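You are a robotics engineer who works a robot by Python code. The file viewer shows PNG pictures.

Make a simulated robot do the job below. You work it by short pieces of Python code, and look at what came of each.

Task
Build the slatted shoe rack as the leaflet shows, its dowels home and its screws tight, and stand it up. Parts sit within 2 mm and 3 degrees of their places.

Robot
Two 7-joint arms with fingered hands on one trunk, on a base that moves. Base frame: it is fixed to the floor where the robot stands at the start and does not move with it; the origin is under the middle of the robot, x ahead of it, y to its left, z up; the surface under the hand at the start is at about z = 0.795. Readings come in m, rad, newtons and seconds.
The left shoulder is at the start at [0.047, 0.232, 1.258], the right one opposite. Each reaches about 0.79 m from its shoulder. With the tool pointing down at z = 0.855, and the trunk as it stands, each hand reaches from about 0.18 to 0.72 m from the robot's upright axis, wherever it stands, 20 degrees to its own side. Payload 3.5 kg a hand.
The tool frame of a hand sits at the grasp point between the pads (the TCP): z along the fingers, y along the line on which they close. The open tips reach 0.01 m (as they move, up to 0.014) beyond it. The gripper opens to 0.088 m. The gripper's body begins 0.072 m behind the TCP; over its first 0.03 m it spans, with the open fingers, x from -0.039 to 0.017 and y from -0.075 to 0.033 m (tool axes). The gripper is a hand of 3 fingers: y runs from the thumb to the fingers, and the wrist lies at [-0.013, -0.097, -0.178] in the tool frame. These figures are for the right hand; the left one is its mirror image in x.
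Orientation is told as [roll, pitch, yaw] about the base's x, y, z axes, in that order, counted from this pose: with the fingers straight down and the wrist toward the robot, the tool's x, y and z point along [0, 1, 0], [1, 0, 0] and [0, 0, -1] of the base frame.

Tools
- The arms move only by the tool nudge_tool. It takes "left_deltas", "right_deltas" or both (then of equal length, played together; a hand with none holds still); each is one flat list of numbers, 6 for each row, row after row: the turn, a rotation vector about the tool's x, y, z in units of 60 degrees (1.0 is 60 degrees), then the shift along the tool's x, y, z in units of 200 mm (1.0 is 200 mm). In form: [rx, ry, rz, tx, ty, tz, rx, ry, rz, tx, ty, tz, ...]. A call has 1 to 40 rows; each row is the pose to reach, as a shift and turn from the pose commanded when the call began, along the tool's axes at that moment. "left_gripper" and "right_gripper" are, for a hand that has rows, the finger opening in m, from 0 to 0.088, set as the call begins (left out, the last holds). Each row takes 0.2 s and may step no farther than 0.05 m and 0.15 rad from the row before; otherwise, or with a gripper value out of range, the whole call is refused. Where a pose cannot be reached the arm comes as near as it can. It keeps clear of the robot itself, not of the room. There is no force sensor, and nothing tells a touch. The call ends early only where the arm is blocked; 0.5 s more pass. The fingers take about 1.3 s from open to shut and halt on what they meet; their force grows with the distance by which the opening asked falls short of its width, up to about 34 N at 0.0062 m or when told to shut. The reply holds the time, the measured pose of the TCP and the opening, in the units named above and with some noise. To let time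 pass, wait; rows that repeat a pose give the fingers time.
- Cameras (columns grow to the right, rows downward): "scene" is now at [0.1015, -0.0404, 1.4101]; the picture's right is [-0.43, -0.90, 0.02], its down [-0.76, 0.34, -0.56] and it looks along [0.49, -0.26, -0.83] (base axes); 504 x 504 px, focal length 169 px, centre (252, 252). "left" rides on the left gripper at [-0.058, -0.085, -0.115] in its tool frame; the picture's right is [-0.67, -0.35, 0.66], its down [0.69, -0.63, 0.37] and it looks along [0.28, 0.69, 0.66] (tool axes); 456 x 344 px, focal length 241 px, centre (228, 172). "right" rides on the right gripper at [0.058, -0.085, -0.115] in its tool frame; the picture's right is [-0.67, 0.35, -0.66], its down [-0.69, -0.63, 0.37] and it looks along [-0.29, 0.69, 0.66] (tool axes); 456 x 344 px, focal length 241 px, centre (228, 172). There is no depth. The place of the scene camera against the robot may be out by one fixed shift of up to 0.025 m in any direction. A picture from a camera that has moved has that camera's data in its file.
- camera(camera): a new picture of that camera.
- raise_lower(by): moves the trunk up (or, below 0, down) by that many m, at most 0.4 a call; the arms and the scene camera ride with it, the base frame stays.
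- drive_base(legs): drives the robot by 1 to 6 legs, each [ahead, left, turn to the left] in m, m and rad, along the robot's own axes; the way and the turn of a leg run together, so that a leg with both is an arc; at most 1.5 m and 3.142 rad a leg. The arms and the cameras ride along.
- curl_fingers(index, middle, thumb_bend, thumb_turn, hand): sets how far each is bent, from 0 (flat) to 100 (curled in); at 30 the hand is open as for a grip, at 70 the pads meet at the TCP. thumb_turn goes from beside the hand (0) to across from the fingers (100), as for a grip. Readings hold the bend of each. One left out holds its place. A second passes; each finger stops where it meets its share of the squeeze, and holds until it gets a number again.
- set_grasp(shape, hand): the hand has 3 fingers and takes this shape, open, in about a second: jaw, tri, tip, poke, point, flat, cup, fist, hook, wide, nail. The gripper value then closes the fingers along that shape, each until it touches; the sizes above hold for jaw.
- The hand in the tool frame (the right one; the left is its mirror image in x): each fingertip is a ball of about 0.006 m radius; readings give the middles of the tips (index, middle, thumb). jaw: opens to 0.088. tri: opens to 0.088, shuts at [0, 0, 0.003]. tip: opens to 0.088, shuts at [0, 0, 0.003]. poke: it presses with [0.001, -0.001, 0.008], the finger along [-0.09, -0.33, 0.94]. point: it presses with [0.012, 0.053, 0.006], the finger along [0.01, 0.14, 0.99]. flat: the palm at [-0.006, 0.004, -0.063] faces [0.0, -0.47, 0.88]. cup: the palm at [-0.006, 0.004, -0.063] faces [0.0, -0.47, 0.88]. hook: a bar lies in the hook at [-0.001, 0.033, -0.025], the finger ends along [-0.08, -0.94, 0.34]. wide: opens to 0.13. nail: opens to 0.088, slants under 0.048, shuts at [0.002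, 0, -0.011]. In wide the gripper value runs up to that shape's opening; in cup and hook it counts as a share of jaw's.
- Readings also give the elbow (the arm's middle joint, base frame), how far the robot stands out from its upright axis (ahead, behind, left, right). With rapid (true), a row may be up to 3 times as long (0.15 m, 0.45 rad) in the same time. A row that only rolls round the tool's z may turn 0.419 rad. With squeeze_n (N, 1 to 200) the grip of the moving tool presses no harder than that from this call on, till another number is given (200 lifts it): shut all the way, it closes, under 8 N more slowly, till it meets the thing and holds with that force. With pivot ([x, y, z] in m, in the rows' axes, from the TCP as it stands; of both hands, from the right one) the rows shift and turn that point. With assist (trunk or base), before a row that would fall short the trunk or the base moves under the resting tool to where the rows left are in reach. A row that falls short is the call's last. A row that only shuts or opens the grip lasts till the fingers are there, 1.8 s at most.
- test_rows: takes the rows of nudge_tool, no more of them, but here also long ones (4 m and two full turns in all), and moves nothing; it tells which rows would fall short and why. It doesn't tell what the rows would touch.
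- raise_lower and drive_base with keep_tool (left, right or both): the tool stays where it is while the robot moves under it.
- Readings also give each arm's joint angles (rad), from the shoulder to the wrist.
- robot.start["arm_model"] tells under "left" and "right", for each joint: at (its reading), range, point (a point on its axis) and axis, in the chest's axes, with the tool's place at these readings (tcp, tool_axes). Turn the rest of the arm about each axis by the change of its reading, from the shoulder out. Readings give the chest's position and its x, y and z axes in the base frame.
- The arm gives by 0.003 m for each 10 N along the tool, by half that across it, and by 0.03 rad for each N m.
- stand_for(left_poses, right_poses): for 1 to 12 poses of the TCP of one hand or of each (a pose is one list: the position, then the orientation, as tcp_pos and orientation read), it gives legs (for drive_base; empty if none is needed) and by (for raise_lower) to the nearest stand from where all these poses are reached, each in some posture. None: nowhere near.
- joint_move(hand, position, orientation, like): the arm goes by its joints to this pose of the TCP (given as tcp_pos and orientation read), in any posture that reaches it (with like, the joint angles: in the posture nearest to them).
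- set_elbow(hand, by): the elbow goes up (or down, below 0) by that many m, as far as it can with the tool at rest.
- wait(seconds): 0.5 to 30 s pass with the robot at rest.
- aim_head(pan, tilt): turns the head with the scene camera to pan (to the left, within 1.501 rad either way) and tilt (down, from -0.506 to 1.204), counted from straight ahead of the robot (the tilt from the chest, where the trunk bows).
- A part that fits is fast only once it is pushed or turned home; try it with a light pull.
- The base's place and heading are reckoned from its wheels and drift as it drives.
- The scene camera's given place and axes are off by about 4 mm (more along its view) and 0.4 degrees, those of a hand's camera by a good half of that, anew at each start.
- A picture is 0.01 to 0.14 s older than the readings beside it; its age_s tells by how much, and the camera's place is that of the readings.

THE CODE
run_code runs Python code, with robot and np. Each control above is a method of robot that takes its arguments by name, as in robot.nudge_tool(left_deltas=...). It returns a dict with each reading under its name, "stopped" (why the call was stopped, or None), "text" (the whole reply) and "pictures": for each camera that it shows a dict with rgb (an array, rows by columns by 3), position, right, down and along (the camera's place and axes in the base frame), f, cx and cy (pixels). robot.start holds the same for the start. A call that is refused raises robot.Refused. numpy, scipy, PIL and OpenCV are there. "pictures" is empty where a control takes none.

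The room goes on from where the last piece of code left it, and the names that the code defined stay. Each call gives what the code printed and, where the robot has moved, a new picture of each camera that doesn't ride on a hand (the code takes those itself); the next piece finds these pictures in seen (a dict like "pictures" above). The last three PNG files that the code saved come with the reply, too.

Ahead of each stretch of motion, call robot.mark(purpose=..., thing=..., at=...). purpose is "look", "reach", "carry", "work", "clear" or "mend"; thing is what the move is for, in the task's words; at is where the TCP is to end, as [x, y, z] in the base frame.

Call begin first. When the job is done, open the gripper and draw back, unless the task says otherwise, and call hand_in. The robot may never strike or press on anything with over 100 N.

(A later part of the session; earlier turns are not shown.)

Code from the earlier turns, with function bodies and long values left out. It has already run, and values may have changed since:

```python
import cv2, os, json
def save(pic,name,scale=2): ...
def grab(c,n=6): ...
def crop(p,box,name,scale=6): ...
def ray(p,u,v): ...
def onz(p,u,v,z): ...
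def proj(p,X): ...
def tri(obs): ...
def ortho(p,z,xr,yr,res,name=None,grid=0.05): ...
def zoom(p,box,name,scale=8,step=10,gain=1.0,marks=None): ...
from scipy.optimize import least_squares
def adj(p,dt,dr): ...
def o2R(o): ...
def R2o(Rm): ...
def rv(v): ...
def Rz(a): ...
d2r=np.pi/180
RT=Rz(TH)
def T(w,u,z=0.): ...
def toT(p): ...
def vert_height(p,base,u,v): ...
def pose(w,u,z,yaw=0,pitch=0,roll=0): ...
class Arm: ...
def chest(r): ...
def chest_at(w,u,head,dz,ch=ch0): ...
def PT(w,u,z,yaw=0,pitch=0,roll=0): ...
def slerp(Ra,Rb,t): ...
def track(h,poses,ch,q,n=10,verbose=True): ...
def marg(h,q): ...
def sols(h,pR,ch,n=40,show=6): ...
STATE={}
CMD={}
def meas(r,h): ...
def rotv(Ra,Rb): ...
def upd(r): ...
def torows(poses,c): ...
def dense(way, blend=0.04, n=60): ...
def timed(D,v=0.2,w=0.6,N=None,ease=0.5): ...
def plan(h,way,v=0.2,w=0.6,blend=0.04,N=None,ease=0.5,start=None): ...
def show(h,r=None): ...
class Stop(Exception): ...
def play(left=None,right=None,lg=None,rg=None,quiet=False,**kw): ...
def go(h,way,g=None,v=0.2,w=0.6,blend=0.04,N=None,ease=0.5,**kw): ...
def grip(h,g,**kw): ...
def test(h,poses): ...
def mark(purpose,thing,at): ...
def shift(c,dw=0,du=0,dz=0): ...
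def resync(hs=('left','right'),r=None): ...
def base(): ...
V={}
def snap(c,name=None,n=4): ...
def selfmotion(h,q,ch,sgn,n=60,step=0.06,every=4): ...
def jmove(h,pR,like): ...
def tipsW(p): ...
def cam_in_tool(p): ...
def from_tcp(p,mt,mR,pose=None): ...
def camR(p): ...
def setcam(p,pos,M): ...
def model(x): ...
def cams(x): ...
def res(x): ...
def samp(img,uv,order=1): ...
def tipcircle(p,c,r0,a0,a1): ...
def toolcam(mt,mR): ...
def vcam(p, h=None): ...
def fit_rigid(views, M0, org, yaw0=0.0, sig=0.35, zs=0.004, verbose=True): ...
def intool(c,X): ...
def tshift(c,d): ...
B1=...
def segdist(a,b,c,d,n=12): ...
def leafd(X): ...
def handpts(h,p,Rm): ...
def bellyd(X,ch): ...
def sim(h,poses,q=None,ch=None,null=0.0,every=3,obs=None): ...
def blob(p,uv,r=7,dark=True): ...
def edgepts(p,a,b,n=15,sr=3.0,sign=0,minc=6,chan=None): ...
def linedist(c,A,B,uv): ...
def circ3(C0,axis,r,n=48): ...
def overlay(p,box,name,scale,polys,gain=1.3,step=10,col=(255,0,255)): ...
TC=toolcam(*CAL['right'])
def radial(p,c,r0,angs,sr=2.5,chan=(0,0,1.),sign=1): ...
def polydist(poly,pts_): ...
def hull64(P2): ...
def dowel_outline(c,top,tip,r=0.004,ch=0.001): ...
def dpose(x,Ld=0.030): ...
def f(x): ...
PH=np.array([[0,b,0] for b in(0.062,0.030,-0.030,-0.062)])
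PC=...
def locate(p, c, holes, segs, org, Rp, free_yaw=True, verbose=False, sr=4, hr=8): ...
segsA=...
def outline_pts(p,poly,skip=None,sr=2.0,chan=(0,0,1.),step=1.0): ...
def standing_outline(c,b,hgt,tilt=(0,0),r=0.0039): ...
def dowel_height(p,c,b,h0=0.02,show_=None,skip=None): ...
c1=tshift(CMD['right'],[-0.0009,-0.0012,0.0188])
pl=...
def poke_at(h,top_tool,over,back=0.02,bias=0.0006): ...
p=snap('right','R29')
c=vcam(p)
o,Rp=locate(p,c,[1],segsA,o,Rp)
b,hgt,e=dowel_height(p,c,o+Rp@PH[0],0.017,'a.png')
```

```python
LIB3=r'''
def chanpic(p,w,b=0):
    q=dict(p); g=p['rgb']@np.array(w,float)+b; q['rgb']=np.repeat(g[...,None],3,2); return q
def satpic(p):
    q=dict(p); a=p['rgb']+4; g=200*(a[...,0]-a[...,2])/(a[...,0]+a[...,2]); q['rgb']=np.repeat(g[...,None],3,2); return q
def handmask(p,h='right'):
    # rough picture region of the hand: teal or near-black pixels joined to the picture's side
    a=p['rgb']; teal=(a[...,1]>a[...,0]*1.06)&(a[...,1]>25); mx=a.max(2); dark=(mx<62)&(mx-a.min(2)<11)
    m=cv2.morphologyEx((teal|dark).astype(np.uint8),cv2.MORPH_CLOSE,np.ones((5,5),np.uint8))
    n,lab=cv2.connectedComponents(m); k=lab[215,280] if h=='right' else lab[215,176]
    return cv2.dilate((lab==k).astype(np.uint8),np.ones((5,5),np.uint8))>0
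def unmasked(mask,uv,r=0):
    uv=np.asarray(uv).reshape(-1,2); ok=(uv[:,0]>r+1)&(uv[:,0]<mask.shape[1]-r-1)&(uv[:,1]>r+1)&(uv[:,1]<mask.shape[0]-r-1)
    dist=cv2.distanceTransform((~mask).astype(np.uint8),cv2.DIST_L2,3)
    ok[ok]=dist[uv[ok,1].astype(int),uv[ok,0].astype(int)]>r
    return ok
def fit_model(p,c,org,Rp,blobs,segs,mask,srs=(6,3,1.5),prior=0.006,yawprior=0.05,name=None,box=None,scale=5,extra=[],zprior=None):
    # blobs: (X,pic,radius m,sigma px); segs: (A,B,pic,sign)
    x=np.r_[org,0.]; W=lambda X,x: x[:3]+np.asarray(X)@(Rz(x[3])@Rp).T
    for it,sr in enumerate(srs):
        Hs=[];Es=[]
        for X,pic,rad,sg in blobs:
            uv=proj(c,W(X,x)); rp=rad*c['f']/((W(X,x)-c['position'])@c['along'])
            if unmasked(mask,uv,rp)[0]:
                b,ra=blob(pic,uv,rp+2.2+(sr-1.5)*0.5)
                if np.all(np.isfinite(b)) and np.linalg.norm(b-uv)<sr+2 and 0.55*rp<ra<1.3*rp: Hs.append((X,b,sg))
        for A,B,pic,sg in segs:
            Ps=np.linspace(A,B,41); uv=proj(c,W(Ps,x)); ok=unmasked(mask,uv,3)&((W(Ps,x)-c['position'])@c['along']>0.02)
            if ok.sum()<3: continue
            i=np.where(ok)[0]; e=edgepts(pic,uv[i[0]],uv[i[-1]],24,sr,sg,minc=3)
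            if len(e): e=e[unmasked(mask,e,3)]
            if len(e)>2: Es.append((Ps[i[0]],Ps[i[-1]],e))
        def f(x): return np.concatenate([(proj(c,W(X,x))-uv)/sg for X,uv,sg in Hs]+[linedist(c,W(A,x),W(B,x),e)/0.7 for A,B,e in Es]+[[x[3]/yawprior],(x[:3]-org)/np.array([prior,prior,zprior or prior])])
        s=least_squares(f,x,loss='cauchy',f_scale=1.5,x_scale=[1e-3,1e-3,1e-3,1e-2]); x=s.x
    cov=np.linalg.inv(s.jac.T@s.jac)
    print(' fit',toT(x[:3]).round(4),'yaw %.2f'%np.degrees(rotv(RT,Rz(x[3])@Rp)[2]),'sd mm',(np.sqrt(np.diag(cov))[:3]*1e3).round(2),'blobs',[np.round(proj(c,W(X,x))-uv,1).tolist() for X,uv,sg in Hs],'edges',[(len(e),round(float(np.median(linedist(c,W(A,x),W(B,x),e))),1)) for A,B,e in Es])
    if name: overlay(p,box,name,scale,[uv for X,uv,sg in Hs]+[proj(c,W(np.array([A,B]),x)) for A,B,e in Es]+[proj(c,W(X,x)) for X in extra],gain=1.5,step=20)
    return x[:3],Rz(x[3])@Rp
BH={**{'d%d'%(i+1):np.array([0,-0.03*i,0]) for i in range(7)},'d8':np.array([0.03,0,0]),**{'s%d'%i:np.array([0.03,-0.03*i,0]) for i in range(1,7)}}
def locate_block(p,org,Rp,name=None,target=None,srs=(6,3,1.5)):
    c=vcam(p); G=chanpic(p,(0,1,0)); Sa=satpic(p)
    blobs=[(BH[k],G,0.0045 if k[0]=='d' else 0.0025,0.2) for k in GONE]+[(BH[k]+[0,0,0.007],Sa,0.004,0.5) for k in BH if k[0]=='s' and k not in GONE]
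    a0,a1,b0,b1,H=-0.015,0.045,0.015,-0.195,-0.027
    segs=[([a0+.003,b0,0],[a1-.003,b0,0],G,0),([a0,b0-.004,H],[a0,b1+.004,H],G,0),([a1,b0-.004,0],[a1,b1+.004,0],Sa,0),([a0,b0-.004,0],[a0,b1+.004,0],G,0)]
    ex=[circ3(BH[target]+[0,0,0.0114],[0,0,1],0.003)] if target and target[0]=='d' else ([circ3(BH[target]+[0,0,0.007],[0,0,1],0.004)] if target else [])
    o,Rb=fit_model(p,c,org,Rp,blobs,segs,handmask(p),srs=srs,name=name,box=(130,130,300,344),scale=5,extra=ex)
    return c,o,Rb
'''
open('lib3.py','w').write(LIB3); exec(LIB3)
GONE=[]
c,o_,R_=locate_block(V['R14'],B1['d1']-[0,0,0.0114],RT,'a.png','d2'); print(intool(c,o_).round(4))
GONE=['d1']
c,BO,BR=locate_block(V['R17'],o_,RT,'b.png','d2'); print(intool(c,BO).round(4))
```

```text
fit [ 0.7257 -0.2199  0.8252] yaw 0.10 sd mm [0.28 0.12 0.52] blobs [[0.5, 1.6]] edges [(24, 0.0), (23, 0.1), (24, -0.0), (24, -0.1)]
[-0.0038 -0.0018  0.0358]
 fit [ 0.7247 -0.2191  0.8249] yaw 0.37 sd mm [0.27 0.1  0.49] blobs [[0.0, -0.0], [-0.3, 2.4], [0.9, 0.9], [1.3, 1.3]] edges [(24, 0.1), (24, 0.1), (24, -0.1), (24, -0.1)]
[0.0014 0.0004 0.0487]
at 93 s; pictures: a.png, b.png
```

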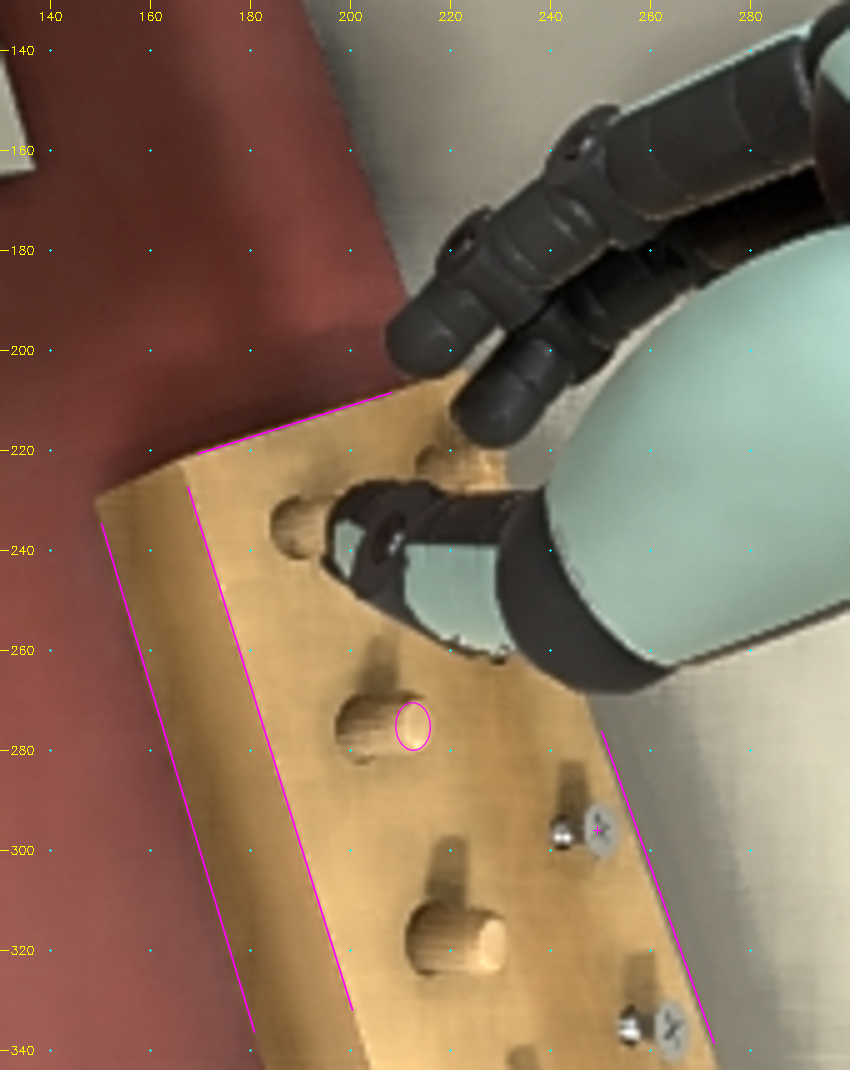

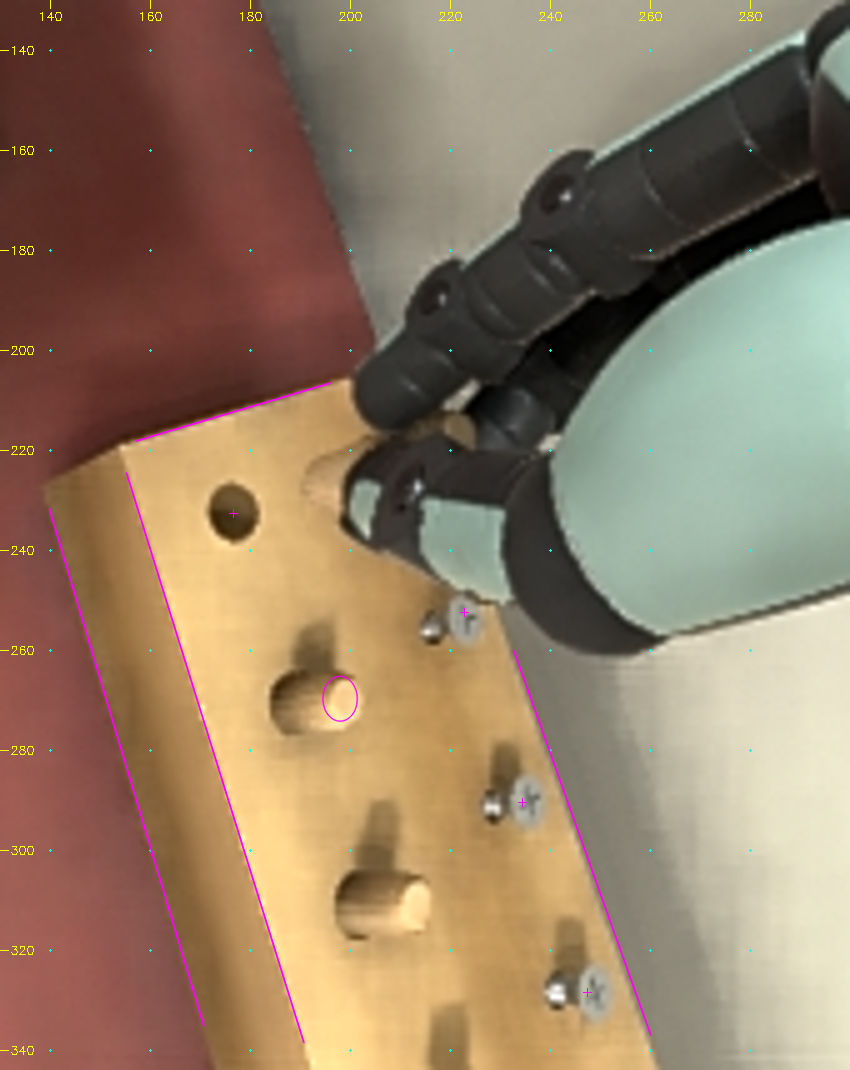

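```python
LIB3=LIB3.replace("+[(BH[k]+[0,0,0.007],Sa,0.004,0.5) for k in BH if k[0]=='s' and k not in GONE]","").replace("0.0114","0.0122"); exec(LIB3)
AO,AR=o.copy(),Rp.copy(); AO[2]=0.8125
def yawR(y): return RT@o2R([0,0,y*d2r])
VIA=[PT(0.495,-0.03,0.90,45),PT(0.52,-0.19,0.91,35),PT(0.60,-0.235,0.905,35)]
tgt=BO+BR@BH['d2']
mark('reach','second dowel',tgt+[0,0,0.009])
pl=plan('right',[PT(0.39,0.27,0.885,60)]+VIA+[(tgt+T(-0.01,0,0.06),yawR(35))],v=0.2,blend=0.06); sim('right',pl,every=5)
play(right=pl)
r=upd(robot.set_grasp(shape='tri',hand='right'))
go('right',[(tgt+[0,0,0.034],yawR(35))],g=0.018,v=0.05,N=5); print(STATE['right_fingertips'])
p=snap('right','R30'); c,BO,BR=locate_block(p,BO,BR,'a.png','d2'); print(intool(c,BO+BR@BH['d2']).round(4))
```

```text
0 [0.392 0.302 0.865] e0.000 [ 1.61  0.25 -1.47  1.67  1.16 -1.29  1.58] m0.65 elb [ 0.46 -0.05  1.1 ] {'yellow': 0.163, 'orange': 0.208, 'leaf': 0.141, 'body': 0.181}
5 [0.437 0.136 0.892] e0.000 [ 1.54  0.8  -1.47  2.22  1.14 -1.36  1.7 ] m0.29 elb [ 0.49 -0.21  1.13] {'yellow': 0.103, 'orange': 0.128, 'leaf': 0.11, 'body': 0.16}
10 [ 0.497 -0.051  0.901] e0.000 [ 1.38  1.5  -1.47  2.44  1.07 -0.99  1.38] m0.08 elb [ 0.4  -0.39  1.18] {'yellow': 0.083, 'orange': 0.079, 'leaf': 0.059, 'body': 0.183}
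15 [ 0.574 -0.22   0.906] e0.000 [ 1.3   1.89 -1.55  2.14  1.47 -0.52  0.56] m0.37 elb [ 0.31 -0.45  1.22] {'yellow': 0.059, 'orange': 0.054, 'leaf': 0.031, 'body': 0.299}
20 [ 0.715 -0.249  0.885] e0.000 [ 1.3   1.54 -1.5   1.46  2.13 -0.61 -0.13] m0.74 elb [ 0.39 -0.41  1.17] {'yellow': 0.122, 'orange': 0.071, 'leaf': 0.083, 'body': 0.441}
right t=98.6 T [ 0.7142 -0.2496  0.8851] rpy [-0.1 -0.1 34.6] dev mm [-0.7 -0.5  0.2] deg [ 0.02 -0.13 -0.35] grip 0.0 elb [ 0.39 -0.42  1.17] q [ 1.27  1.55 -1.46  1.49  2.06 -0.62 -0.06] 
right t=101.2 T [ 0.7237 -0.2491  0.8587] rpy [-0.1 -0.1 34.6] dev mm [-1.3  0.  -0.2] deg [ 0.02 -0.13 -0.35] grip 0.0213 elb [ 0.4  -0.41  1.16] q [ 1.26  1.49 -1.5   1.41  2.1  -0.56 -0.14] 
[[0.0066, 0.0127, 0.0031], [-0.0072, 0.0135, 0.0027], [0.0001, -0.0155, 0.0026]]
 fit [ 0.7256 -0.2195  0.8256] yaw 0.12 sd mm [0.39 0.12 0.64] blobs [[0.3, 0.1]] edges [(24, 0.1), (23, 0.1), (10, -0.1), (24, -0.1)]
[-0.0014  0.0014  0.0331]
at 101 s; pictures: scene, a.png
```

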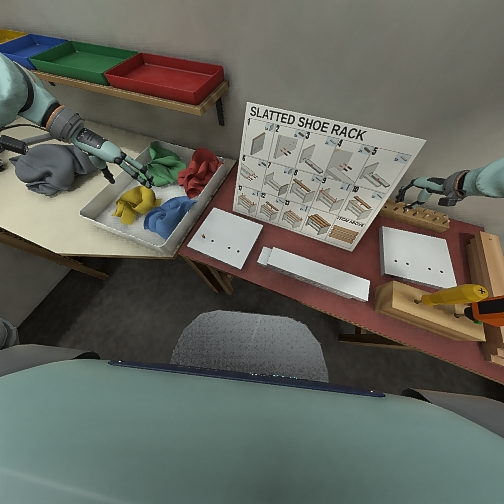

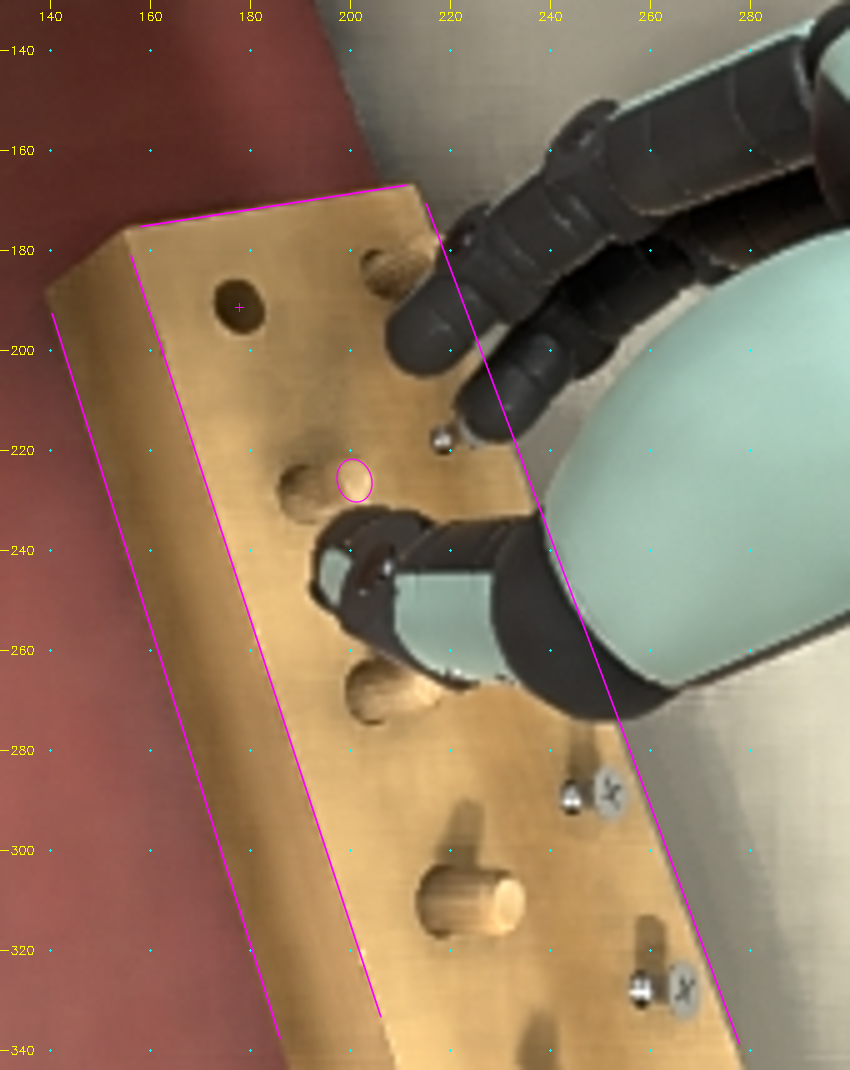

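```python
def pick_dowel(k,c,thing,dest):
    d=intool(c,BO+BR@BH[k])-[0.0003,0.0,0.0092]; c0=CMD['right']
    go('right',[tshift(c0,[d[0],d[1],d[2]-0.014]),tshift(c0,d)],v=0.05,blend=0.004)
    grip('right',0.001,squeeze_n=3); print(STATE['right_fingertips'])
    mark('carry',thing,dest)
    go('right',[shift(CMD['right'],dz=0.035)],v=0.045); print(STATE['right_fingertips'])
    GONE.append(k)
    p=snap('right','pick_'+k); zoom(p,(160,190,250,270),'a.png',8,10,1.5); return p
pick_dowel('d2',c,'second dowel',AO+AR@PH[1]+[0,0,0.02]);
```

```text
right t=102.6 T [ 0.7263 -0.2488  0.8346] rpy [-0.1 -0.1 34.6] dev mm [-0.8  0.9 -0.5] deg [ 0.02 -0.13 -0.35] grip 0.0179 elb [ 0.41 -0.4   1.14] q [ 1.21  1.44 -1.48  1.36  2.11 -0.53 -0.19] 
right t=104.0 T [ 0.726  -0.249   0.8345] rpy [-0.1 -0.1 34.6] dev mm [-1.   0.7 -0.6] deg [ 0.02 -0.13 -0.35] grip 0.0026 elb [ 0.41 -0.4   1.14] q [ 1.21  1.44 -1.48  1.36  2.11 -0.53 -0.19] 
[[0.0069, 0.0081, 0.0033], [-0.0068, 0.0079, 0.0036], [-0.0002, -0.0066, 0.0024]]
right t=105.9 T [ 0.7263 -0.2493  0.8692] rpy [-0.1 -0.1 34.6] dev mm [-0.7  0.4 -0.9] deg [ 0.02 -0.13 -0.35] grip 0.0031 elb [ 0.4  -0.4   1.16] q [ 1.26  1.49 -1.47  1.41  2.1  -0.6  -0.13] 
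[[0.0072, 0.0071, 0.0029], [-0.0068, 0.0079, 0.0036], [-0.0002, -0.0066, 0.0024]]
at 106 s; pictures: scene, a.png
```

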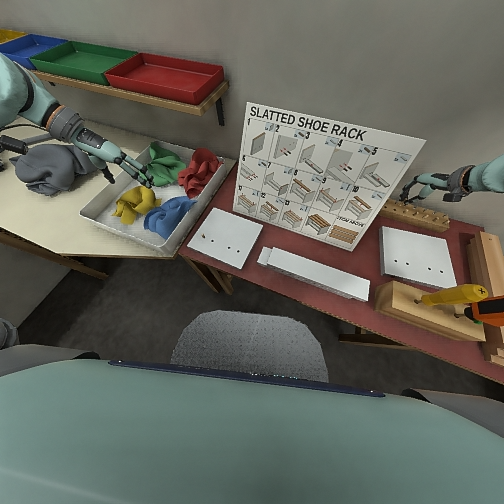

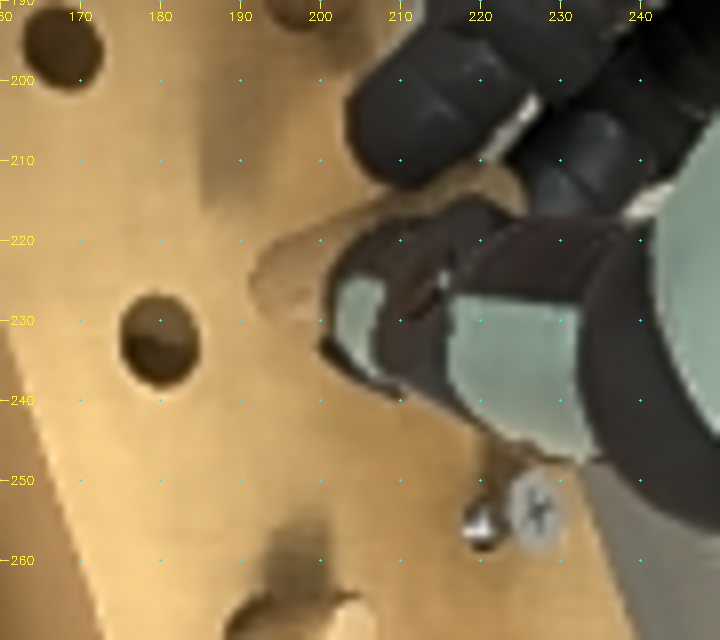

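```python
LIB4=r'''
def held_dowel(p,ztop=-0.003,chan=(0,0,1.),sz=0.001):
    t=p['tips']; g0=np.array([(t[0,0]+t[1,0]+t[2,0])/3,((t[0,1]+t[1,1])/2-0.0057+t[2,1]+0.0079)/2]); x=np.r_[g0,0,0,ztop]; m=handmask(p)
    for sr in(3,1.5):
        top,tip=dpose(x); tp=proj(TC,tip); E=outline_pts(p,dowel_outline(TC,top,tip),sr=sr,skip=lambda a:np.linalg.norm(a-tp)>11 or not unmasked(m,a,0.5)[0],chan=chan,step=0.7)
        def f(x):
            top,tip=dpose(x); return np.r_[polydist(dowel_outline(TC,top,tip),E)/0.4,(x[:2]-g0)/0.0007,x[2]/0.05,x[3]/0.05,(x[4]-ztop)/sz]
        s=least_squares(f,x,loss='soft_l1',x_scale=[1e-3,1e-3,.03,.03,1e-3]); x=s.x
    top,tip=dpose(x); print(' dowel top',top.round(4),'tip',tip.round(4),'n',len(E),'rms %.2f'%(np.std(s.fun[:len(E)])*.4)); return top,tip,E
def panel_segs(G,e=0.004):
    return [(PC['nl']+[0,-e,0],PC['nr']+[0,e,0],G,0),(PC['nl']+[e,0,0],PC['fl']+[-e,0,0],G,0),(PC['fl']+[0,-e,0],PC['fr']+[0,e,0],G,0),(PC['nr']+[e,0,0],PC['fr']+[-e,0,0],G,0)]
def locate_panel(p,org,Rp,holes,sides=(0,1,2,3),mask=None,srs=(4,2.5,1.5),name=None,box=(0,0,456,344),scale=3,**kw):
    c=vcam(p); G=chanpic(p,(0,0.5,0.5)); m=handmask(p,p['cam']) if mask is None else mask; sg=panel_segs(G)
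    o,R_=fit_model(p,c,org,Rp,[(PH[i],G,0.0038,0.15) for i in holes],[sg[i] for i in sides],m,srs=srs,name=name,box=box,scale=scale,**kw)
    return c,o,R_
'''
open('lib4.py','w').write(LIB4); exec(LIB4)
tgt=AO+AR@PH[1]
pl=plan('right',VIA[::-1]+[PT(0.40,0.19,0.88,60),(tgt+[0,0,0.05],yawR(60)),(tgt+[0,0,0.038],yawR(60))],v=0.19,blend=0.06)
play(right=pl); print(STATE['right_fingertips'])
p=snap('right','R31'); c,AO,AR=locate_panel(p,AO,AR,[1,2],name='b.png'); top,tip,E=held_dowel(p); hole=intool(c,AO+AR@PH[1]); print('hole',hole.round(4),'move',(hole-tip).round(4))
overlay(p,(165,200,240,250),'a.png',12,[dowel_outline(TC,top,tip),proj(c,circ3(AO+AR@PH[1],[0,0,1],0.004))]+list(E));
```

```text
right t=111.4 T [0.3876 0.2744 0.8498] rpy [ 0.1  0.1 60. ] dev mm [-0.2  0.2 -0.7] deg [-0.02  0.08 -0.03] grip 0.0026 elb [ 0.47 -0.07  1.09] q [ 1.58  0.3  -1.5   1.78  1.11 -1.32  1.65] 
[[0.0078, 0.0078, 0.0029], [-0.0075, 0.0078, 0.003], [-0.0002, -0.0066, 0.0024]]
 fit [0.3864 0.2444 0.8143] yaw -1.78 sd mm [0.12 0.11 0.18] blobs [[-1.5, 0.3], [-0.1, -0.2]] edges [(24, 0.0), (24, -0.0), (24, 0.2)]
 dowel top [ 0.0003  0.0018 -0.0029] tip [-0.0006  0.0021  0.0271] n 31 rms 0.18
hole [ 0.0003 -0.0001  0.0355] move [ 0.0009 -0.0022  0.0084]
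at 111 s; pictures: scene, b.png, a.png
```

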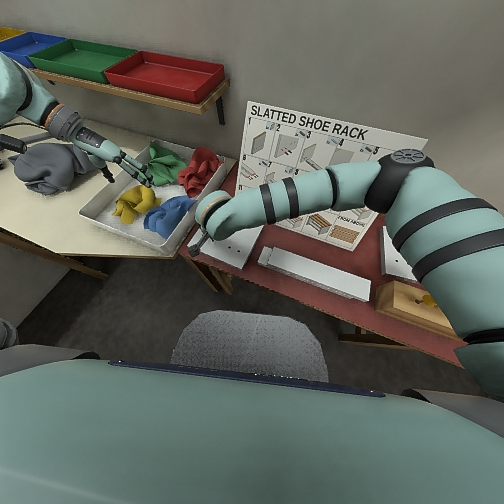

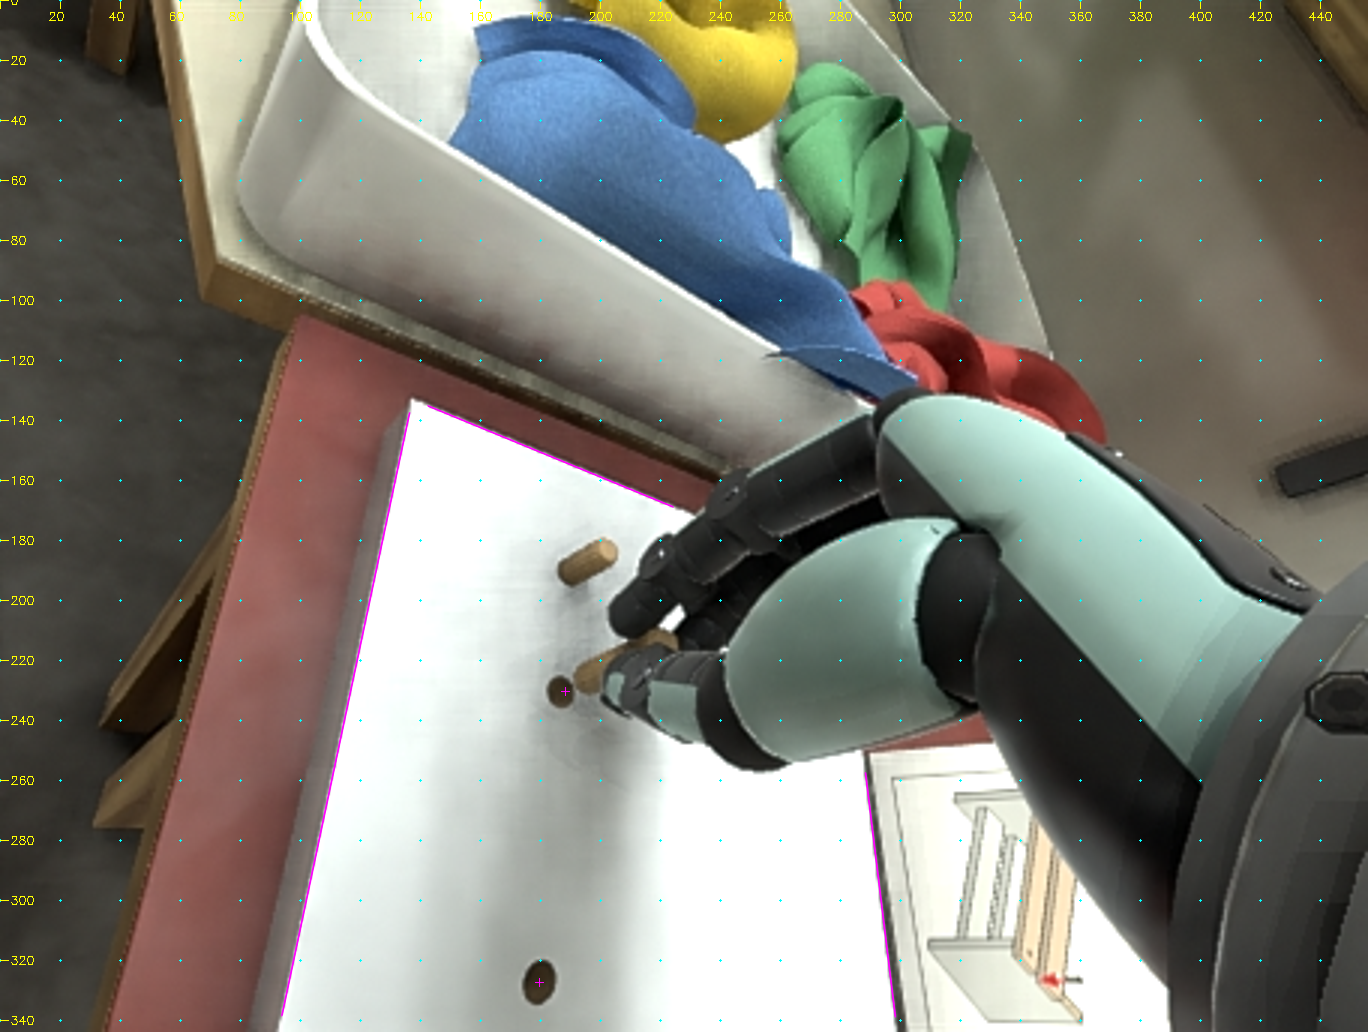

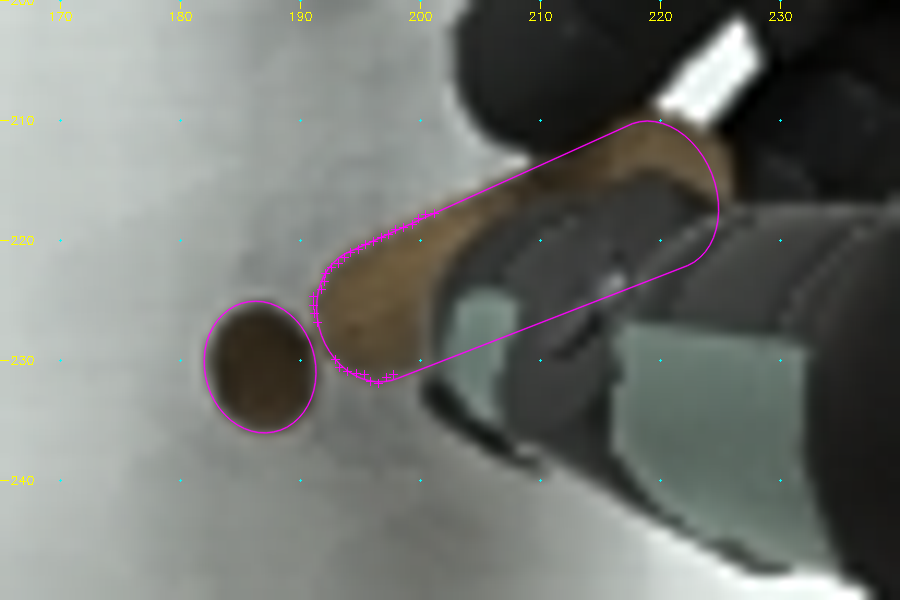

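```python
LIB4+=r'''
def held_dowel(p,ztop=-0.004,chan=(0,0,1.),sz=0.0015):
    t=p['tips']; g0=np.array([(t[0,0]+t[1,0]+t[2,0])/3,((t[0,1]+t[1,1])/2-0.0057+t[2,1]+0.0079)/2]); x=np.r_[g0,0,0,ztop]; m=handmask(p)
    for sr in(3,1.5):
        top,tip=dpose(x); tp=proj(TC,tip); E=outline_pts(p,dowel_outline(TC,top,tip),sr=sr,skip=lambda a:np.linalg.norm(a-tp)>11 or not unmasked(m,a,0.5)[0],chan=chan,step=0.7)
        E2=radial(p,proj(TC,top),3.9,np.linspace(-50,-5,5),sr=sr+0.5,chan=(1.,0,-1.),sign=-1)
        E=np.vstack([E.reshape(-1,2),E2])
        def f(x):
            top,tip=dpose(x); return np.r_[polydist(dowel_outline(TC,top,tip),E)/0.4,(x[:2]-g0)/0.0007,x[2]/0.05,x[3]/0.05,(x[4]-ztop)/sz]
        s=least_squares(f,x,loss='soft_l1',x_scale=[1e-3,1e-3,.03,.03,1e-3]); x=s.x
    top,tip=dpose(x); print(' dowel top',top.round(4),'tip',tip.round(4),'n',len(E),'rms %.2f'%(np.std(s.fun[:len(E)])*.4)); return top,tip,E
def set_dowel(hole,tip,thing,depth=0.0065,name='a.png'):
    d=hole-tip; c0=CMD['right']; mark('work',thing,tshift(c0,d+[0,0,depth])[0])
    a=tshift(c0,[d[0],d[1],d[2]-0.003])
    play(right=plan('right',[a],v=0.03)+plan('right',[tshift(c0,d+[0,0,depth])],v=0.014,start=a,ease=0.2))
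    p=snap('right',n=2); zoom(p,(175,195,250,250),name,8,10,1.6); return p
def let_go(rise=0.026):
    c0=CMD['right']
    play(right=[c0]*3+plan('right',[tshift(c0,[0,0,-rise+0.008]),tshift(c0,[-0.007,-0.011,-rise])],v=0.05,blend=0.005),rg=0.013,squeeze_n=200)
'''
open('lib4.py','w').write(LIB4); exec(LIB4)
top,tip,E=held_dowel(V['R18']); top,tip,E=held_dowel(V['R31'])
set_dowel(hole,tip,'second dowel');
```

```text
dowel top [-0.0001  0.0003 -0.0048] tip [-0.0002 -0.0004  0.0251] n 35 rms 0.21
 dowel top [ 0.0001  0.0023 -0.0044] tip [0.0001 0.001  0.0255] n 37 rms 0.20
right t=113.2 T [0.3872 0.2725 0.8338] rpy [ 0.1  0.1 60. ] dev mm [ 0.2 -0.8 -0.2] deg [-0.02  0.08 -0.03] grip 0.0026 elb [ 0.47 -0.07  1.08] q [ 1.56  0.29 -1.54  1.76  1.06 -1.28  1.66]
at 113 s; pictures: scene, a.png
```

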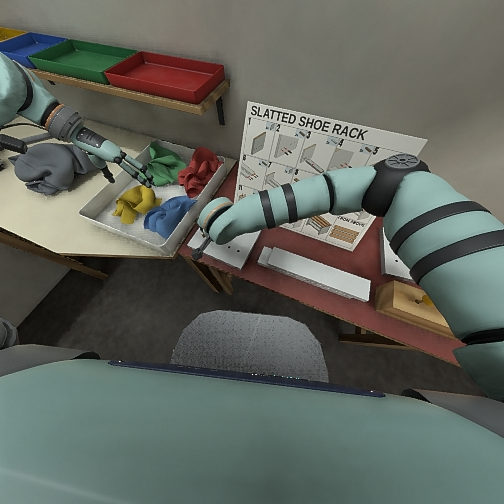

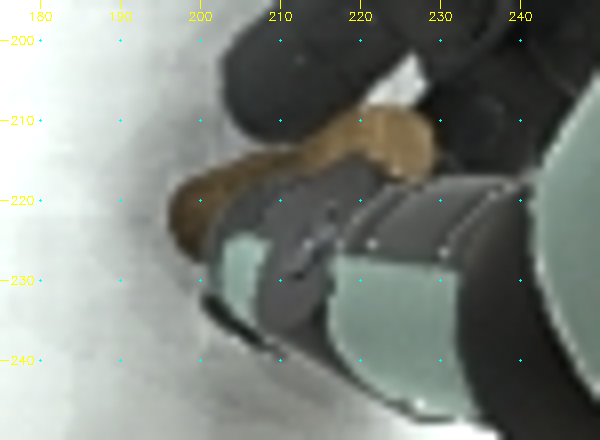

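```python
let_go(0.024); print(STATE['right_fingertips'])
p=snap('right','R32'); c,AO,AR=locate_panel(p,AO,AR,[2])
m=handmask(p)
b,hgt,e=dowel_height(p,c,AO+AR@PH[1],0.026,'a.png',skip=lambda a:not unmasked(m,a,1)[0]); print(hgt,e,intool(c,b+[0,0,hgt]).round(4),toT(b-AO-AR@PH[1]).round(4))
```

```text
right t=115.9 T [0.387  0.2607 0.8553] rpy [ 0.1  0.  59.7] dev mm [-0.6  0.4 -2.7] deg [ 0.03  0.05 -0.26] grip 0.0152 elb [ 0.48 -0.08  1.1 ] q [ 1.59  0.35 -1.51  1.84  1.12 -1.33  1.68] 
[[0.0065, 0.0125, 0.0036], [-0.0065, 0.0125, 0.0028], [0.0, -0.0129, 0.0022]]
 fit [0.3867 0.2462 0.8127] yaw -2.43 sd mm [0.12 0.11 0.18] blobs [[-0.3, -0.1]] edges [(24, 0.0), (24, -0.2), (24, 0.2)]
0.026185308984550244 0.3527197595549358 [0.0067 0.0139 0.0165] [ 0.0003 -0.0001  0.    ]
at 116 s; pictures: scene, a.png
```

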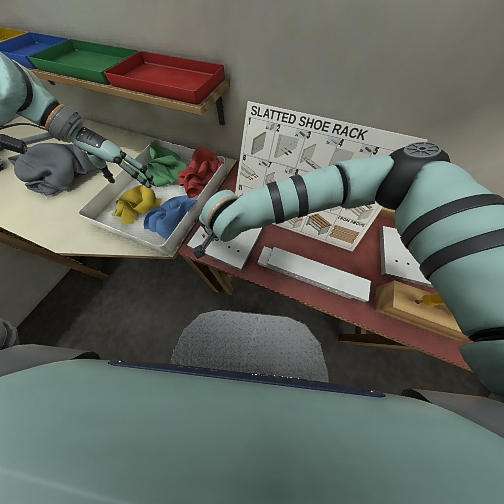

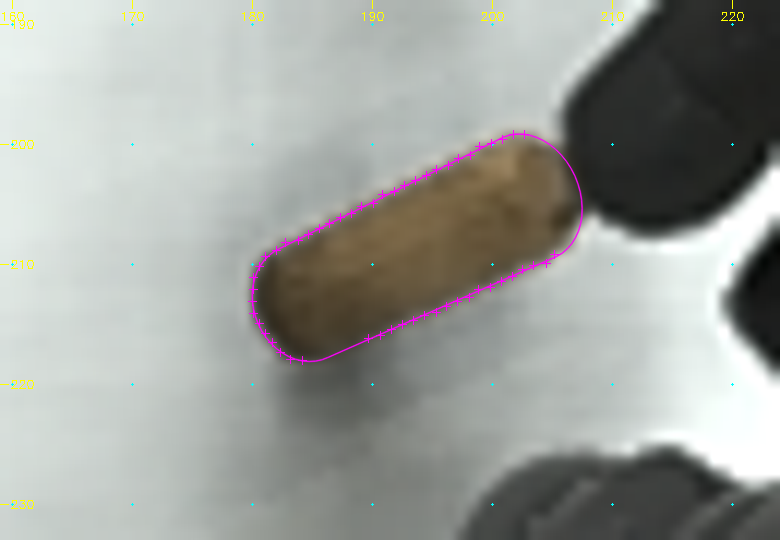

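```python
poke_at('right',intool(c,b+[0,0,hgt]),0.026,back=0.015,bias=0.0006)
p=snap('right','R33'); c,AO,AR=locate_panel(p,AO,AR,[2]); m=handmask(p)
b,hgt,e=dowel_height(p,c,AO+AR@PH[1],0.018,'a.png',skip=lambda a:not unmasked(m,a,1)[0]); print(hgt,e,intool(c,b+[0,0,hgt]).round(4),toT(b-AO-AR@PH[1]).round(4))
print(dowel_height(p,c,AO+AR@PH[0],0.018,skip=lambda a:not unmasked(m,a,1)[0])[1:])
```

```text
right t=118.0 T [0.3898 0.2651 0.8395] rpy [ 0.3 -1.5 59.8] dev mm [ 1.4  2.9 14.6] deg [ 1.43 -0.5  -0.2 ] grip 0.014 elb [ 0.47 -0.08  1.08] q [ 1.54  0.33 -1.53  1.8   1.03 -1.29  1.66] 
force ~58 N [0.0067, 0.0092, 0.0019]
right t=119.5 T [0.3892 0.2634 0.864 ] rpy [-0.2  0.  59.9] dev mm [ 0.8  1.3 -1.9] deg [-0.09 -0.15 -0.09] grip 0.0138 elb [ 0.48 -0.08  1.1 ] q [ 1.6   0.35 -1.49  1.85  1.14 -1.35  1.67] 
 fit [0.3876 0.2467 0.8124] yaw -2.27 sd mm [0.12 0.1  0.19] blobs [[-0.3, -0.1]] edges [(24, 0.0), (24, -0.1), (24, 0.2)]
0.017372531549958298 0.5032274216654037 [0.0069 0.0113 0.0342] [ 0.0002 -0.0001  0.    ]
(np.float64(0.017520565695048427), np.float64(0.6457782128746704))
at 119 s; pictures: scene, a.png
```

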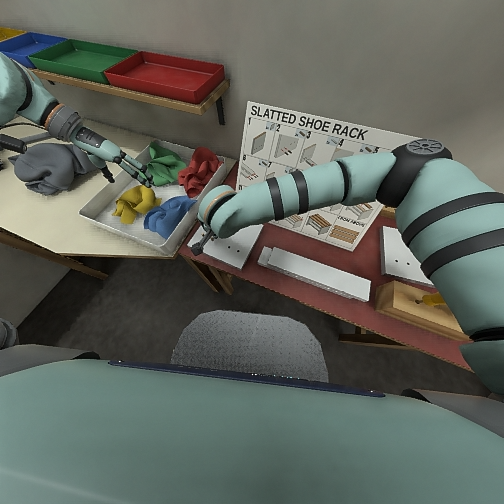

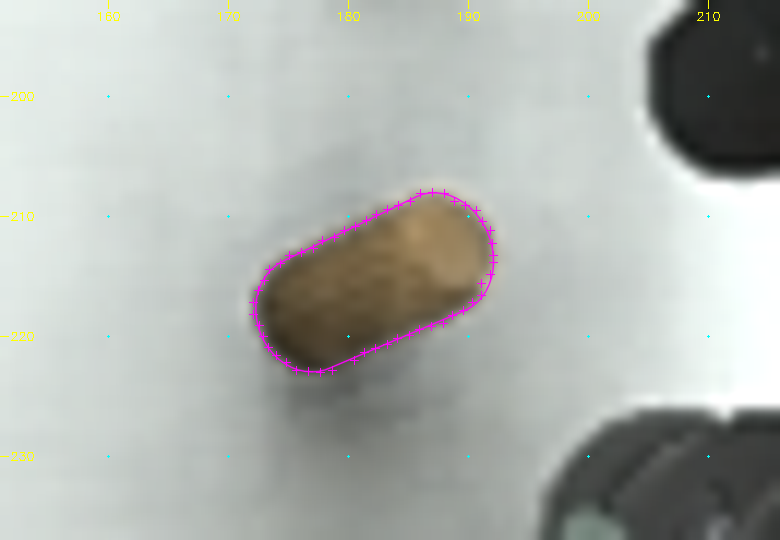

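```python
def ch_after(d,left=0.,turn=0.,dz=0.):
    ch=chest(STATE); b=STATE['robot x, y, heading']; o=np.array([b[0],b[1],0]); M=Rz(turn)
    return (o+Rz(b[2])@np.array([d,left,0])+M@(ch[0]-o)+[0,0,dz],M@ch[1])
def ride(c,d,left=0.): b=STATE['robot x, y, heading']; return (c[0]+Rz(b[2])@np.array([d,left,0]),c[1])
TILT=22*d2r
# rail frame: x along its length toward the lower end, y across the width, z through the thickness (away from the hand)
def tool_from_rail(pR): return (pR[0]-pR[1]@rv([0,TILT,0])@np.array([0,0,0.003]),pR[1]@rv([0,TILT,0]))
railpick=(T(0.404,-0.055,0.820),yawR(0)); gp=tool_from_rail(railpick); print('tool z at pick',toT(gp[1][:,2]).round(2))
Rup=AR@np.array([[0,0,-1],[0,1,0],[1,0,0.]]).T; print(toT(Rup.T).round(2),np.linalg.det(Rup))
def railplace(b,h): return (AO+AR@np.array([0,b,h+0.14]),Rup)
for back in(0.10,0.14):
    print('back',back); ch=ch_after(-back); s0=ride(CMD['left'],-back)
    pl=plan('left',[PT(0.33,0.2,0.97,-40),shift(gp,dz=0.08),gp],start=s0,blend=0.08); q=sim('left',pl,ch=ch,every=6)
    pp=tool_from_rail(railplace(0.046,0.03))
    pl=plan('left',[shift(gp,dz=0.07),shift(pp,dz=0.05,du=-0.03),pp],start=gp,blend=0.05); q1=sim('left',pl,q=q,ch=ch,every=4)
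    pp=tool_from_rail(railplace(-0.046,0.0)); sim('left',plan('left',[pp],start=pl[-1]),q=q1,ch=ch,every=40)
```

```text
tool z at pick [ 0.    0.37 -0.93]
[[ 0.    0.   -1.  ]
 [ 0.04  1.    0.  ]
 [ 1.   -0.04  0.  ]] 0.9999999999999998
back 0.1
0 [0.296 0.433 0.98 ] e0.000 [ 0.96  1.46 -0.66  1.66  2.67 -1.68 -0.68] m0.19 elb [-0.01  0.54  1.13] {'yellow': 0.637, 'orange': 0.684, 'leaf': 0.312, 'body': 0.371}
6 [0.33  0.213 0.968] e0.000 [ 1.26  1.18 -0.95  2.23  1.7  -1.24  0.67] m0.28 elb [0.09 0.51 1.12] {'yellow': 0.446, 'orange': 0.516, 'leaf': 0.237, 'body': 0.186}
12 [ 0.392 -0.013  0.912] e0.000 [ 1.76  0.15 -1.44  1.65  1.52 -1.99  2.03] m0.55 elb [0.26 0.24 1.13] {'yellow': 0.186, 'orange': 0.246, 'leaf': 0.148, 'body': 0.146}
16 [ 0.404 -0.056  0.823] e0.000 [ 1.67 -0.16 -1.59  1.23  1.39 -1.91  2.04] m0.24 elb [0.24 0.16 1.08] {'yellow': 0.122, 'orange': 0.183, 'leaf': 0.092, 'body': 0.175}
0 [ 0.404 -0.056  0.831] e0.000 [ 1.68 -0.15 -1.57  1.24  1.41 -1.92  2.04] m0.25 elb [0.25 0.16 1.08] {'yellow': 0.122, 'orange': 0.183, 'leaf': 0.096, 'body': 0.174}
4 [ 0.401 -0.009  0.913] e0.000 [ 1.8   0.12 -1.51  1.66  1.54 -2.11  2.5 ] m0.50 elb [0.26 0.23 1.14] {'yellow': 0.165, 'orange': 0.228, 'leaf': 0.147, 'body': 0.139}
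8 [0.397 0.064 0.946] e0.021 [ 1.47  0.33 -1.29  2.01  1.46 -2.61  2.98] m0.02 elb [0.24 0.31 1.07] {'yellow': 0.241, 'orange': 0.304, 'leaf': 0.173, 'body': 0.123}
12 [0.393 0.138 0.978] e0.000 [ 0.96  0.3  -0.91  2.22  0.97 -2.8   2.98] m0.02 elb [0.16 0.33 0.93] {'yellow': 0.322, 'orange': 0.384, 'leaf': 0.193, 'body': 0.117}
16 [0.389 0.211 1.011] e0.000 [ 0.77  0.34 -0.73  2.34  0.56 -2.58  2.98] m0.02 elb [0.12 0.34 0.9 ] {'yellow': 0.404, 'orange': 0.466, 'leaf': 0.213, 'body': 0.12}
20 [0.387 0.289 0.99 ] e0.000 [ 0.56  0.43 -0.58  2.35  0.22 -2.18  2.98] m0.02 elb [0.05 0.37 0.88] {'yellow': 0.457, 'orange': 0.521, 'leaf': 0.206, 'body': 0.147}
21 [0.387 0.293 0.983] e0.000 [ 0.54  0.45 -0.59  2.34  0.2  -2.14  2.98] m0.02 elb [0.05 0.37 0.88] {'yellow': 0.46, 'orange': 0.524, 'leaf': 0.203, 'body': 0.15}
0 [0.386 0.285 0.981] e0.000 [ 0.54  0.43 -0.6   2.33  0.18 -2.15  2.98] m0.02 elb [0.05 0.37 0.87] {'yellow': 0.453, 'orange': 0.517, 'leaf': 0.201, 'body': 0.146}
4 [0.383 0.201 0.953] e0.000 [ 0.49  0.17 -0.79  2.21 -0.11 -2.16  2.98] m0.02 elb [0.05 0.29 0.85] {'yellow': 0.375, 'orange': 0.438, 'leaf': 0.19, 'body': 0.12}
back 0.14
0 [0.259 0.422 0.98 ] e0.000 [ 0.96  1.46 -0.66  1.66  2.67 -1.68 -0.67] m0.19 elb [-0.04  0.53  1.13] {'yellow': 0.653, 'orange': 0.698, 'leaf': 0.338, 'body': 0.372}
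6 [0.326 0.21  0.967] e0.000 [ 1.29  1.12 -0.96  2.09  1.74 -1.24  0.57] m0.43 elb [0.07 0.49 1.12] {'yellow': 0.444, 'orange': 0.514, 'leaf': 0.24, 'body': 0.219}
12 [ 0.392 -0.014  0.912] e0.000 [ 1.73  0.16 -1.41  1.53  1.45 -1.9   1.86] m0.56 elb [0.22 0.23 1.13] {'yellow': 0.185, 'orange': 0.245, 'leaf': 0.148, 'body': 0.185}
16 [ 0.404 -0.056  0.823] e0.000 [ 1.65 -0.16 -1.55  1.09  1.31 -1.79  1.87] m0.24 elb [0.21 0.15 1.07] {'yellow': 0.122, 'orange': 0.183, 'leaf': 0.092, 'body': 0.212}
0 [ 0.404 -0.056  0.831] e0.000 [ 1.66 -0.15 -1.54  1.1   1.33 -1.81  1.87] m0.25 elb [0.21 0.15 1.08] {'yellow': 0.122, 'orange': 0.183, 'leaf': 0.096, 'body': 0.211}
4 [ 0.401 -0.009  0.913] e0.000 [ 1.74  0.14 -1.46  1.54  1.42 -2.02  2.32] m0.54 elb [0.22 0.22 1.13] {'yellow': 0.165, 'orange': 0.228, 'leaf': 0.147, 'body': 0.178}
8 [0.397 0.064 0.946] e0.000 [ 1.71  0.41 -1.49  1.9   1.35 -2.15  2.89] m0.11 elb [0.21 0.31 1.14] {'yellow': 0.241, 'orange': 0.304, 'leaf': 0.173, 'body': 0.162}
12 [0.393 0.138 0.978] e0.000 [ 1.13  0.44 -0.99  2.11  0.99 -2.55  2.98] m0.02 elb [0.15 0.35 0.99] {'yellow': 0.322, 'orange': 0.384, 'leaf': 0.193, 'body': 0.157}
16 [0.389 0.211 1.011] e0.000 [ 0.87  0.42 -0.72  2.22  0.58 -2.43  2.98] m0.02 elb [0.1  0.35 0.93] {'yellow': 0.404, 'orange': 0.466, 'leaf': 0.213, 'body': 0.159}
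20 [0.387 0.289 0.99 ] e0.000 [ 0.64  0.46 -0.56  2.21  0.24 -2.08  2.98] m0.02 elb [0.04 0.37 0.89] {'yellow': 0.457, 'orange': 0.521, 'leaf': 0.206, 'body': 0.186}
21 [0.387 0.293 0.983] e0.000 [ 0.62  0.47 -0.56  2.2   0.23 -2.05  2.98] m0.02 elb [0.03 0.37 0.89] {'yellow': 0.46, 'orange': 0.524, 'leaf': 0.203, 'body': 0.188}
0 [0.386 0.285 0.981] e0.000 [ 0.62  0.45 -0.58  2.2   0.2  -2.06  2.98] m0.02 elb [0.03 0.36 0.89] {'yellow': 0.453, 'orange': 0.517, 'leaf': 0.201, 'body': 0.185}
4 [0.383 0.201 0.953] e0.000 [ 0.58  0.19 -0.73  2.1  -0.06 -2.08  2.98] m0.02 elb [0.04 0.29 0.86] {'yellow': 0.375, 'orange': 0.438, 'leaf': 0.19, 'body': 0.159}
at 119 s; pictures: none, as the robot has not moved
```

```python
back=0.12; ch=ch_after(-back)
print('pick'); so=sols('left',shift(gp,dz=0.08),ch,n=80,show=10)
print('place'); sols('left',tool_from_rail(railplace(0.046,0.02)),ch,n=80,show=10);
for q in so:
    if q[5]>0 and q[2]<0:
        print(q.round(2)); pp=tool_from_rail(railplace(0.046,0.03))
        pl=plan('left',[shift(gp,dz=0.07),shift(pp,dz=0.05,du=-0.03),pp],start=gp,blend=0.05); q1=sim('left',pl,q=q,ch=ch,every=5)
```

```text
pick
   q [ 1.81 -0.08 -1.46  1.28  1.54 -1.99  2.  ] marg 0.32 elb [0.24 0.16 1.13] wr [ 0.31 -0.11  1.07]
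   q [ 2.29 -0.14 -1.95  1.28 -2.04  1.37 -2.01] marg 0.26 elb [0.2  0.1  1.23] wr [ 0.31 -0.11  1.07]
   q [ 1.51 -0.15 -1.17  1.28  2.76  2.3  -2.89] marg 0.10 elb [0.22 0.16 1.05] wr [ 0.31 -0.11  1.07]
place
   q [ 0.44  0.24 -0.44  2.25  1.93  1.85 -1.66] marg 0.26 elb [0.02 0.31 0.85] wr [0.21 0.2  1.03]
   q [ 0.31 -0.14 -0.25  2.24 -0.32 -1.49  2.16] marg 0.26 elb [0.   0.19 0.84] wr [0.21 0.2  1.03]
   q [ 0.95  0.85 -1.03  2.28  2.06  2.39 -1.21] marg 0.24 elb [0.09 0.46 1.  ] wr [0.21 0.2  1.03]
   q [ 1.31  0.96 -1.42  2.29  0.98 -2.43 -2.15] marg 0.23 elb [0.12 0.47 1.09] wr [0.21 0.2  1.03]
[ 2.29 -0.14 -1.95  1.28 -2.04  1.37 -2.01]
0 [ 0.404 -0.056  0.831] e0.000 [ 2.14 -0.26 -2.05  1.17 -2.1   1.32 -1.92] m0.14 elb [0.21 0.09 1.18] {'yellow': 0.122, 'orange': 0.183, 'leaf': 0.096, 'body': 0.192}
5 [0.4   0.009 0.922] e0.000 [ 2.33  0.1  -2.    1.7  -2.31  1.37 -1.33] m0.50 elb [0.21 0.16 1.28] {'yellow': 0.183, 'orange': 0.246, 'leaf': 0.156, 'body': 0.152}
10 [0.395 0.101 0.962] e0.000 [ 2.35  0.35 -2.09  2.07 -2.69  1.58 -0.65] m0.17 elb [0.2  0.23 1.31] {'yellow': 0.281, 'orange': 0.343, 'leaf': 0.183, 'body': 0.139}
15 [0.39  0.193 1.003] e0.000 [ 2.45  0.45 -2.31  2.26 -2.84  1.69  0.04] m0.02 elb [0.18 0.26 1.34] {'yellow': 0.384, 'orange': 0.445, 'leaf': 0.208, 'body': 0.138}
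20 [0.387 0.289 0.99 ] e0.030 [ 2.45  0.36 -2.55  2.28 -2.84  1.62  0.74] m0.02 elb [0.19 0.24 1.33] {'yellow': 0.439, 'orange': 0.502, 'leaf': 0.206, 'body': 0.166}
21 [0.387 0.293 0.983] e0.036 [ 2.43  0.35 -2.55  2.27 -2.84  1.62  0.76] m0.02 elb [0.19 0.24 1.32] {'yellow': 0.438, 'orange': 0.501, 'leaf': 0.203, 'body': 0.169}
[ 1.51 -0.15 -1.17  1.28  2.76  2.3  -2.89]
0 [ 0.404 -0.056  0.831] e0.000 [ 1.34 -0.21 -1.22  1.17  2.7   2.12 -2.8 ] m0.16 elb [0.2  0.16 1.  ] {'yellow': 0.122, 'orange': 0.183, 'leaf': 0.096, 'body': 0.192}
5 [0.4   0.009 0.922] e0.000 [ 1.41  0.12 -1.18  1.7   2.54  2.46 -2.6 ] m0.32 elb [0.22 0.25 1.04] {'yellow': 0.183, 'orange': 0.246, 'leaf': 0.156, 'body': 0.152}
10 [0.395 0.101 0.962] e0.000 [ 1.32  0.42 -1.17  2.08  2.24  2.63 -2.24] m0.23 elb [0.2  0.34 1.03] {'yellow': 0.281, 'orange': 0.343, 'leaf': 0.183, 'body': 0.139}
15 [0.39  0.193 1.003] e0.000 [ 1.2   0.65 -1.09  2.27  1.95  2.77 -1.91] m0.10 elb [0.16 0.41 1.03] {'yellow': 0.384, 'orange': 0.445, 'leaf': 0.208, 'body': 0.138}
20 [0.387 0.289 0.99 ] e0.000 [ 0.89  0.78 -0.91  2.29  1.99  2.42 -1.37] m0.22 elb [0.08 0.45 0.98] {'yellow': 0.457, 'orange': 0.521, 'leaf': 0.206, 'body': 0.166}
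21 [0.387 0.293 0.983] e0.000 [ 0.87  0.79 -0.91  2.29  2.02  2.37 -1.33] m0.23 elb [0.08 0.45 0.97] {'yellow': 0.46, 'orange': 0.524, 'leaf': 0.203, 'body': 0.169}
at 119 s; pictures: none, as the robot has not moved
```

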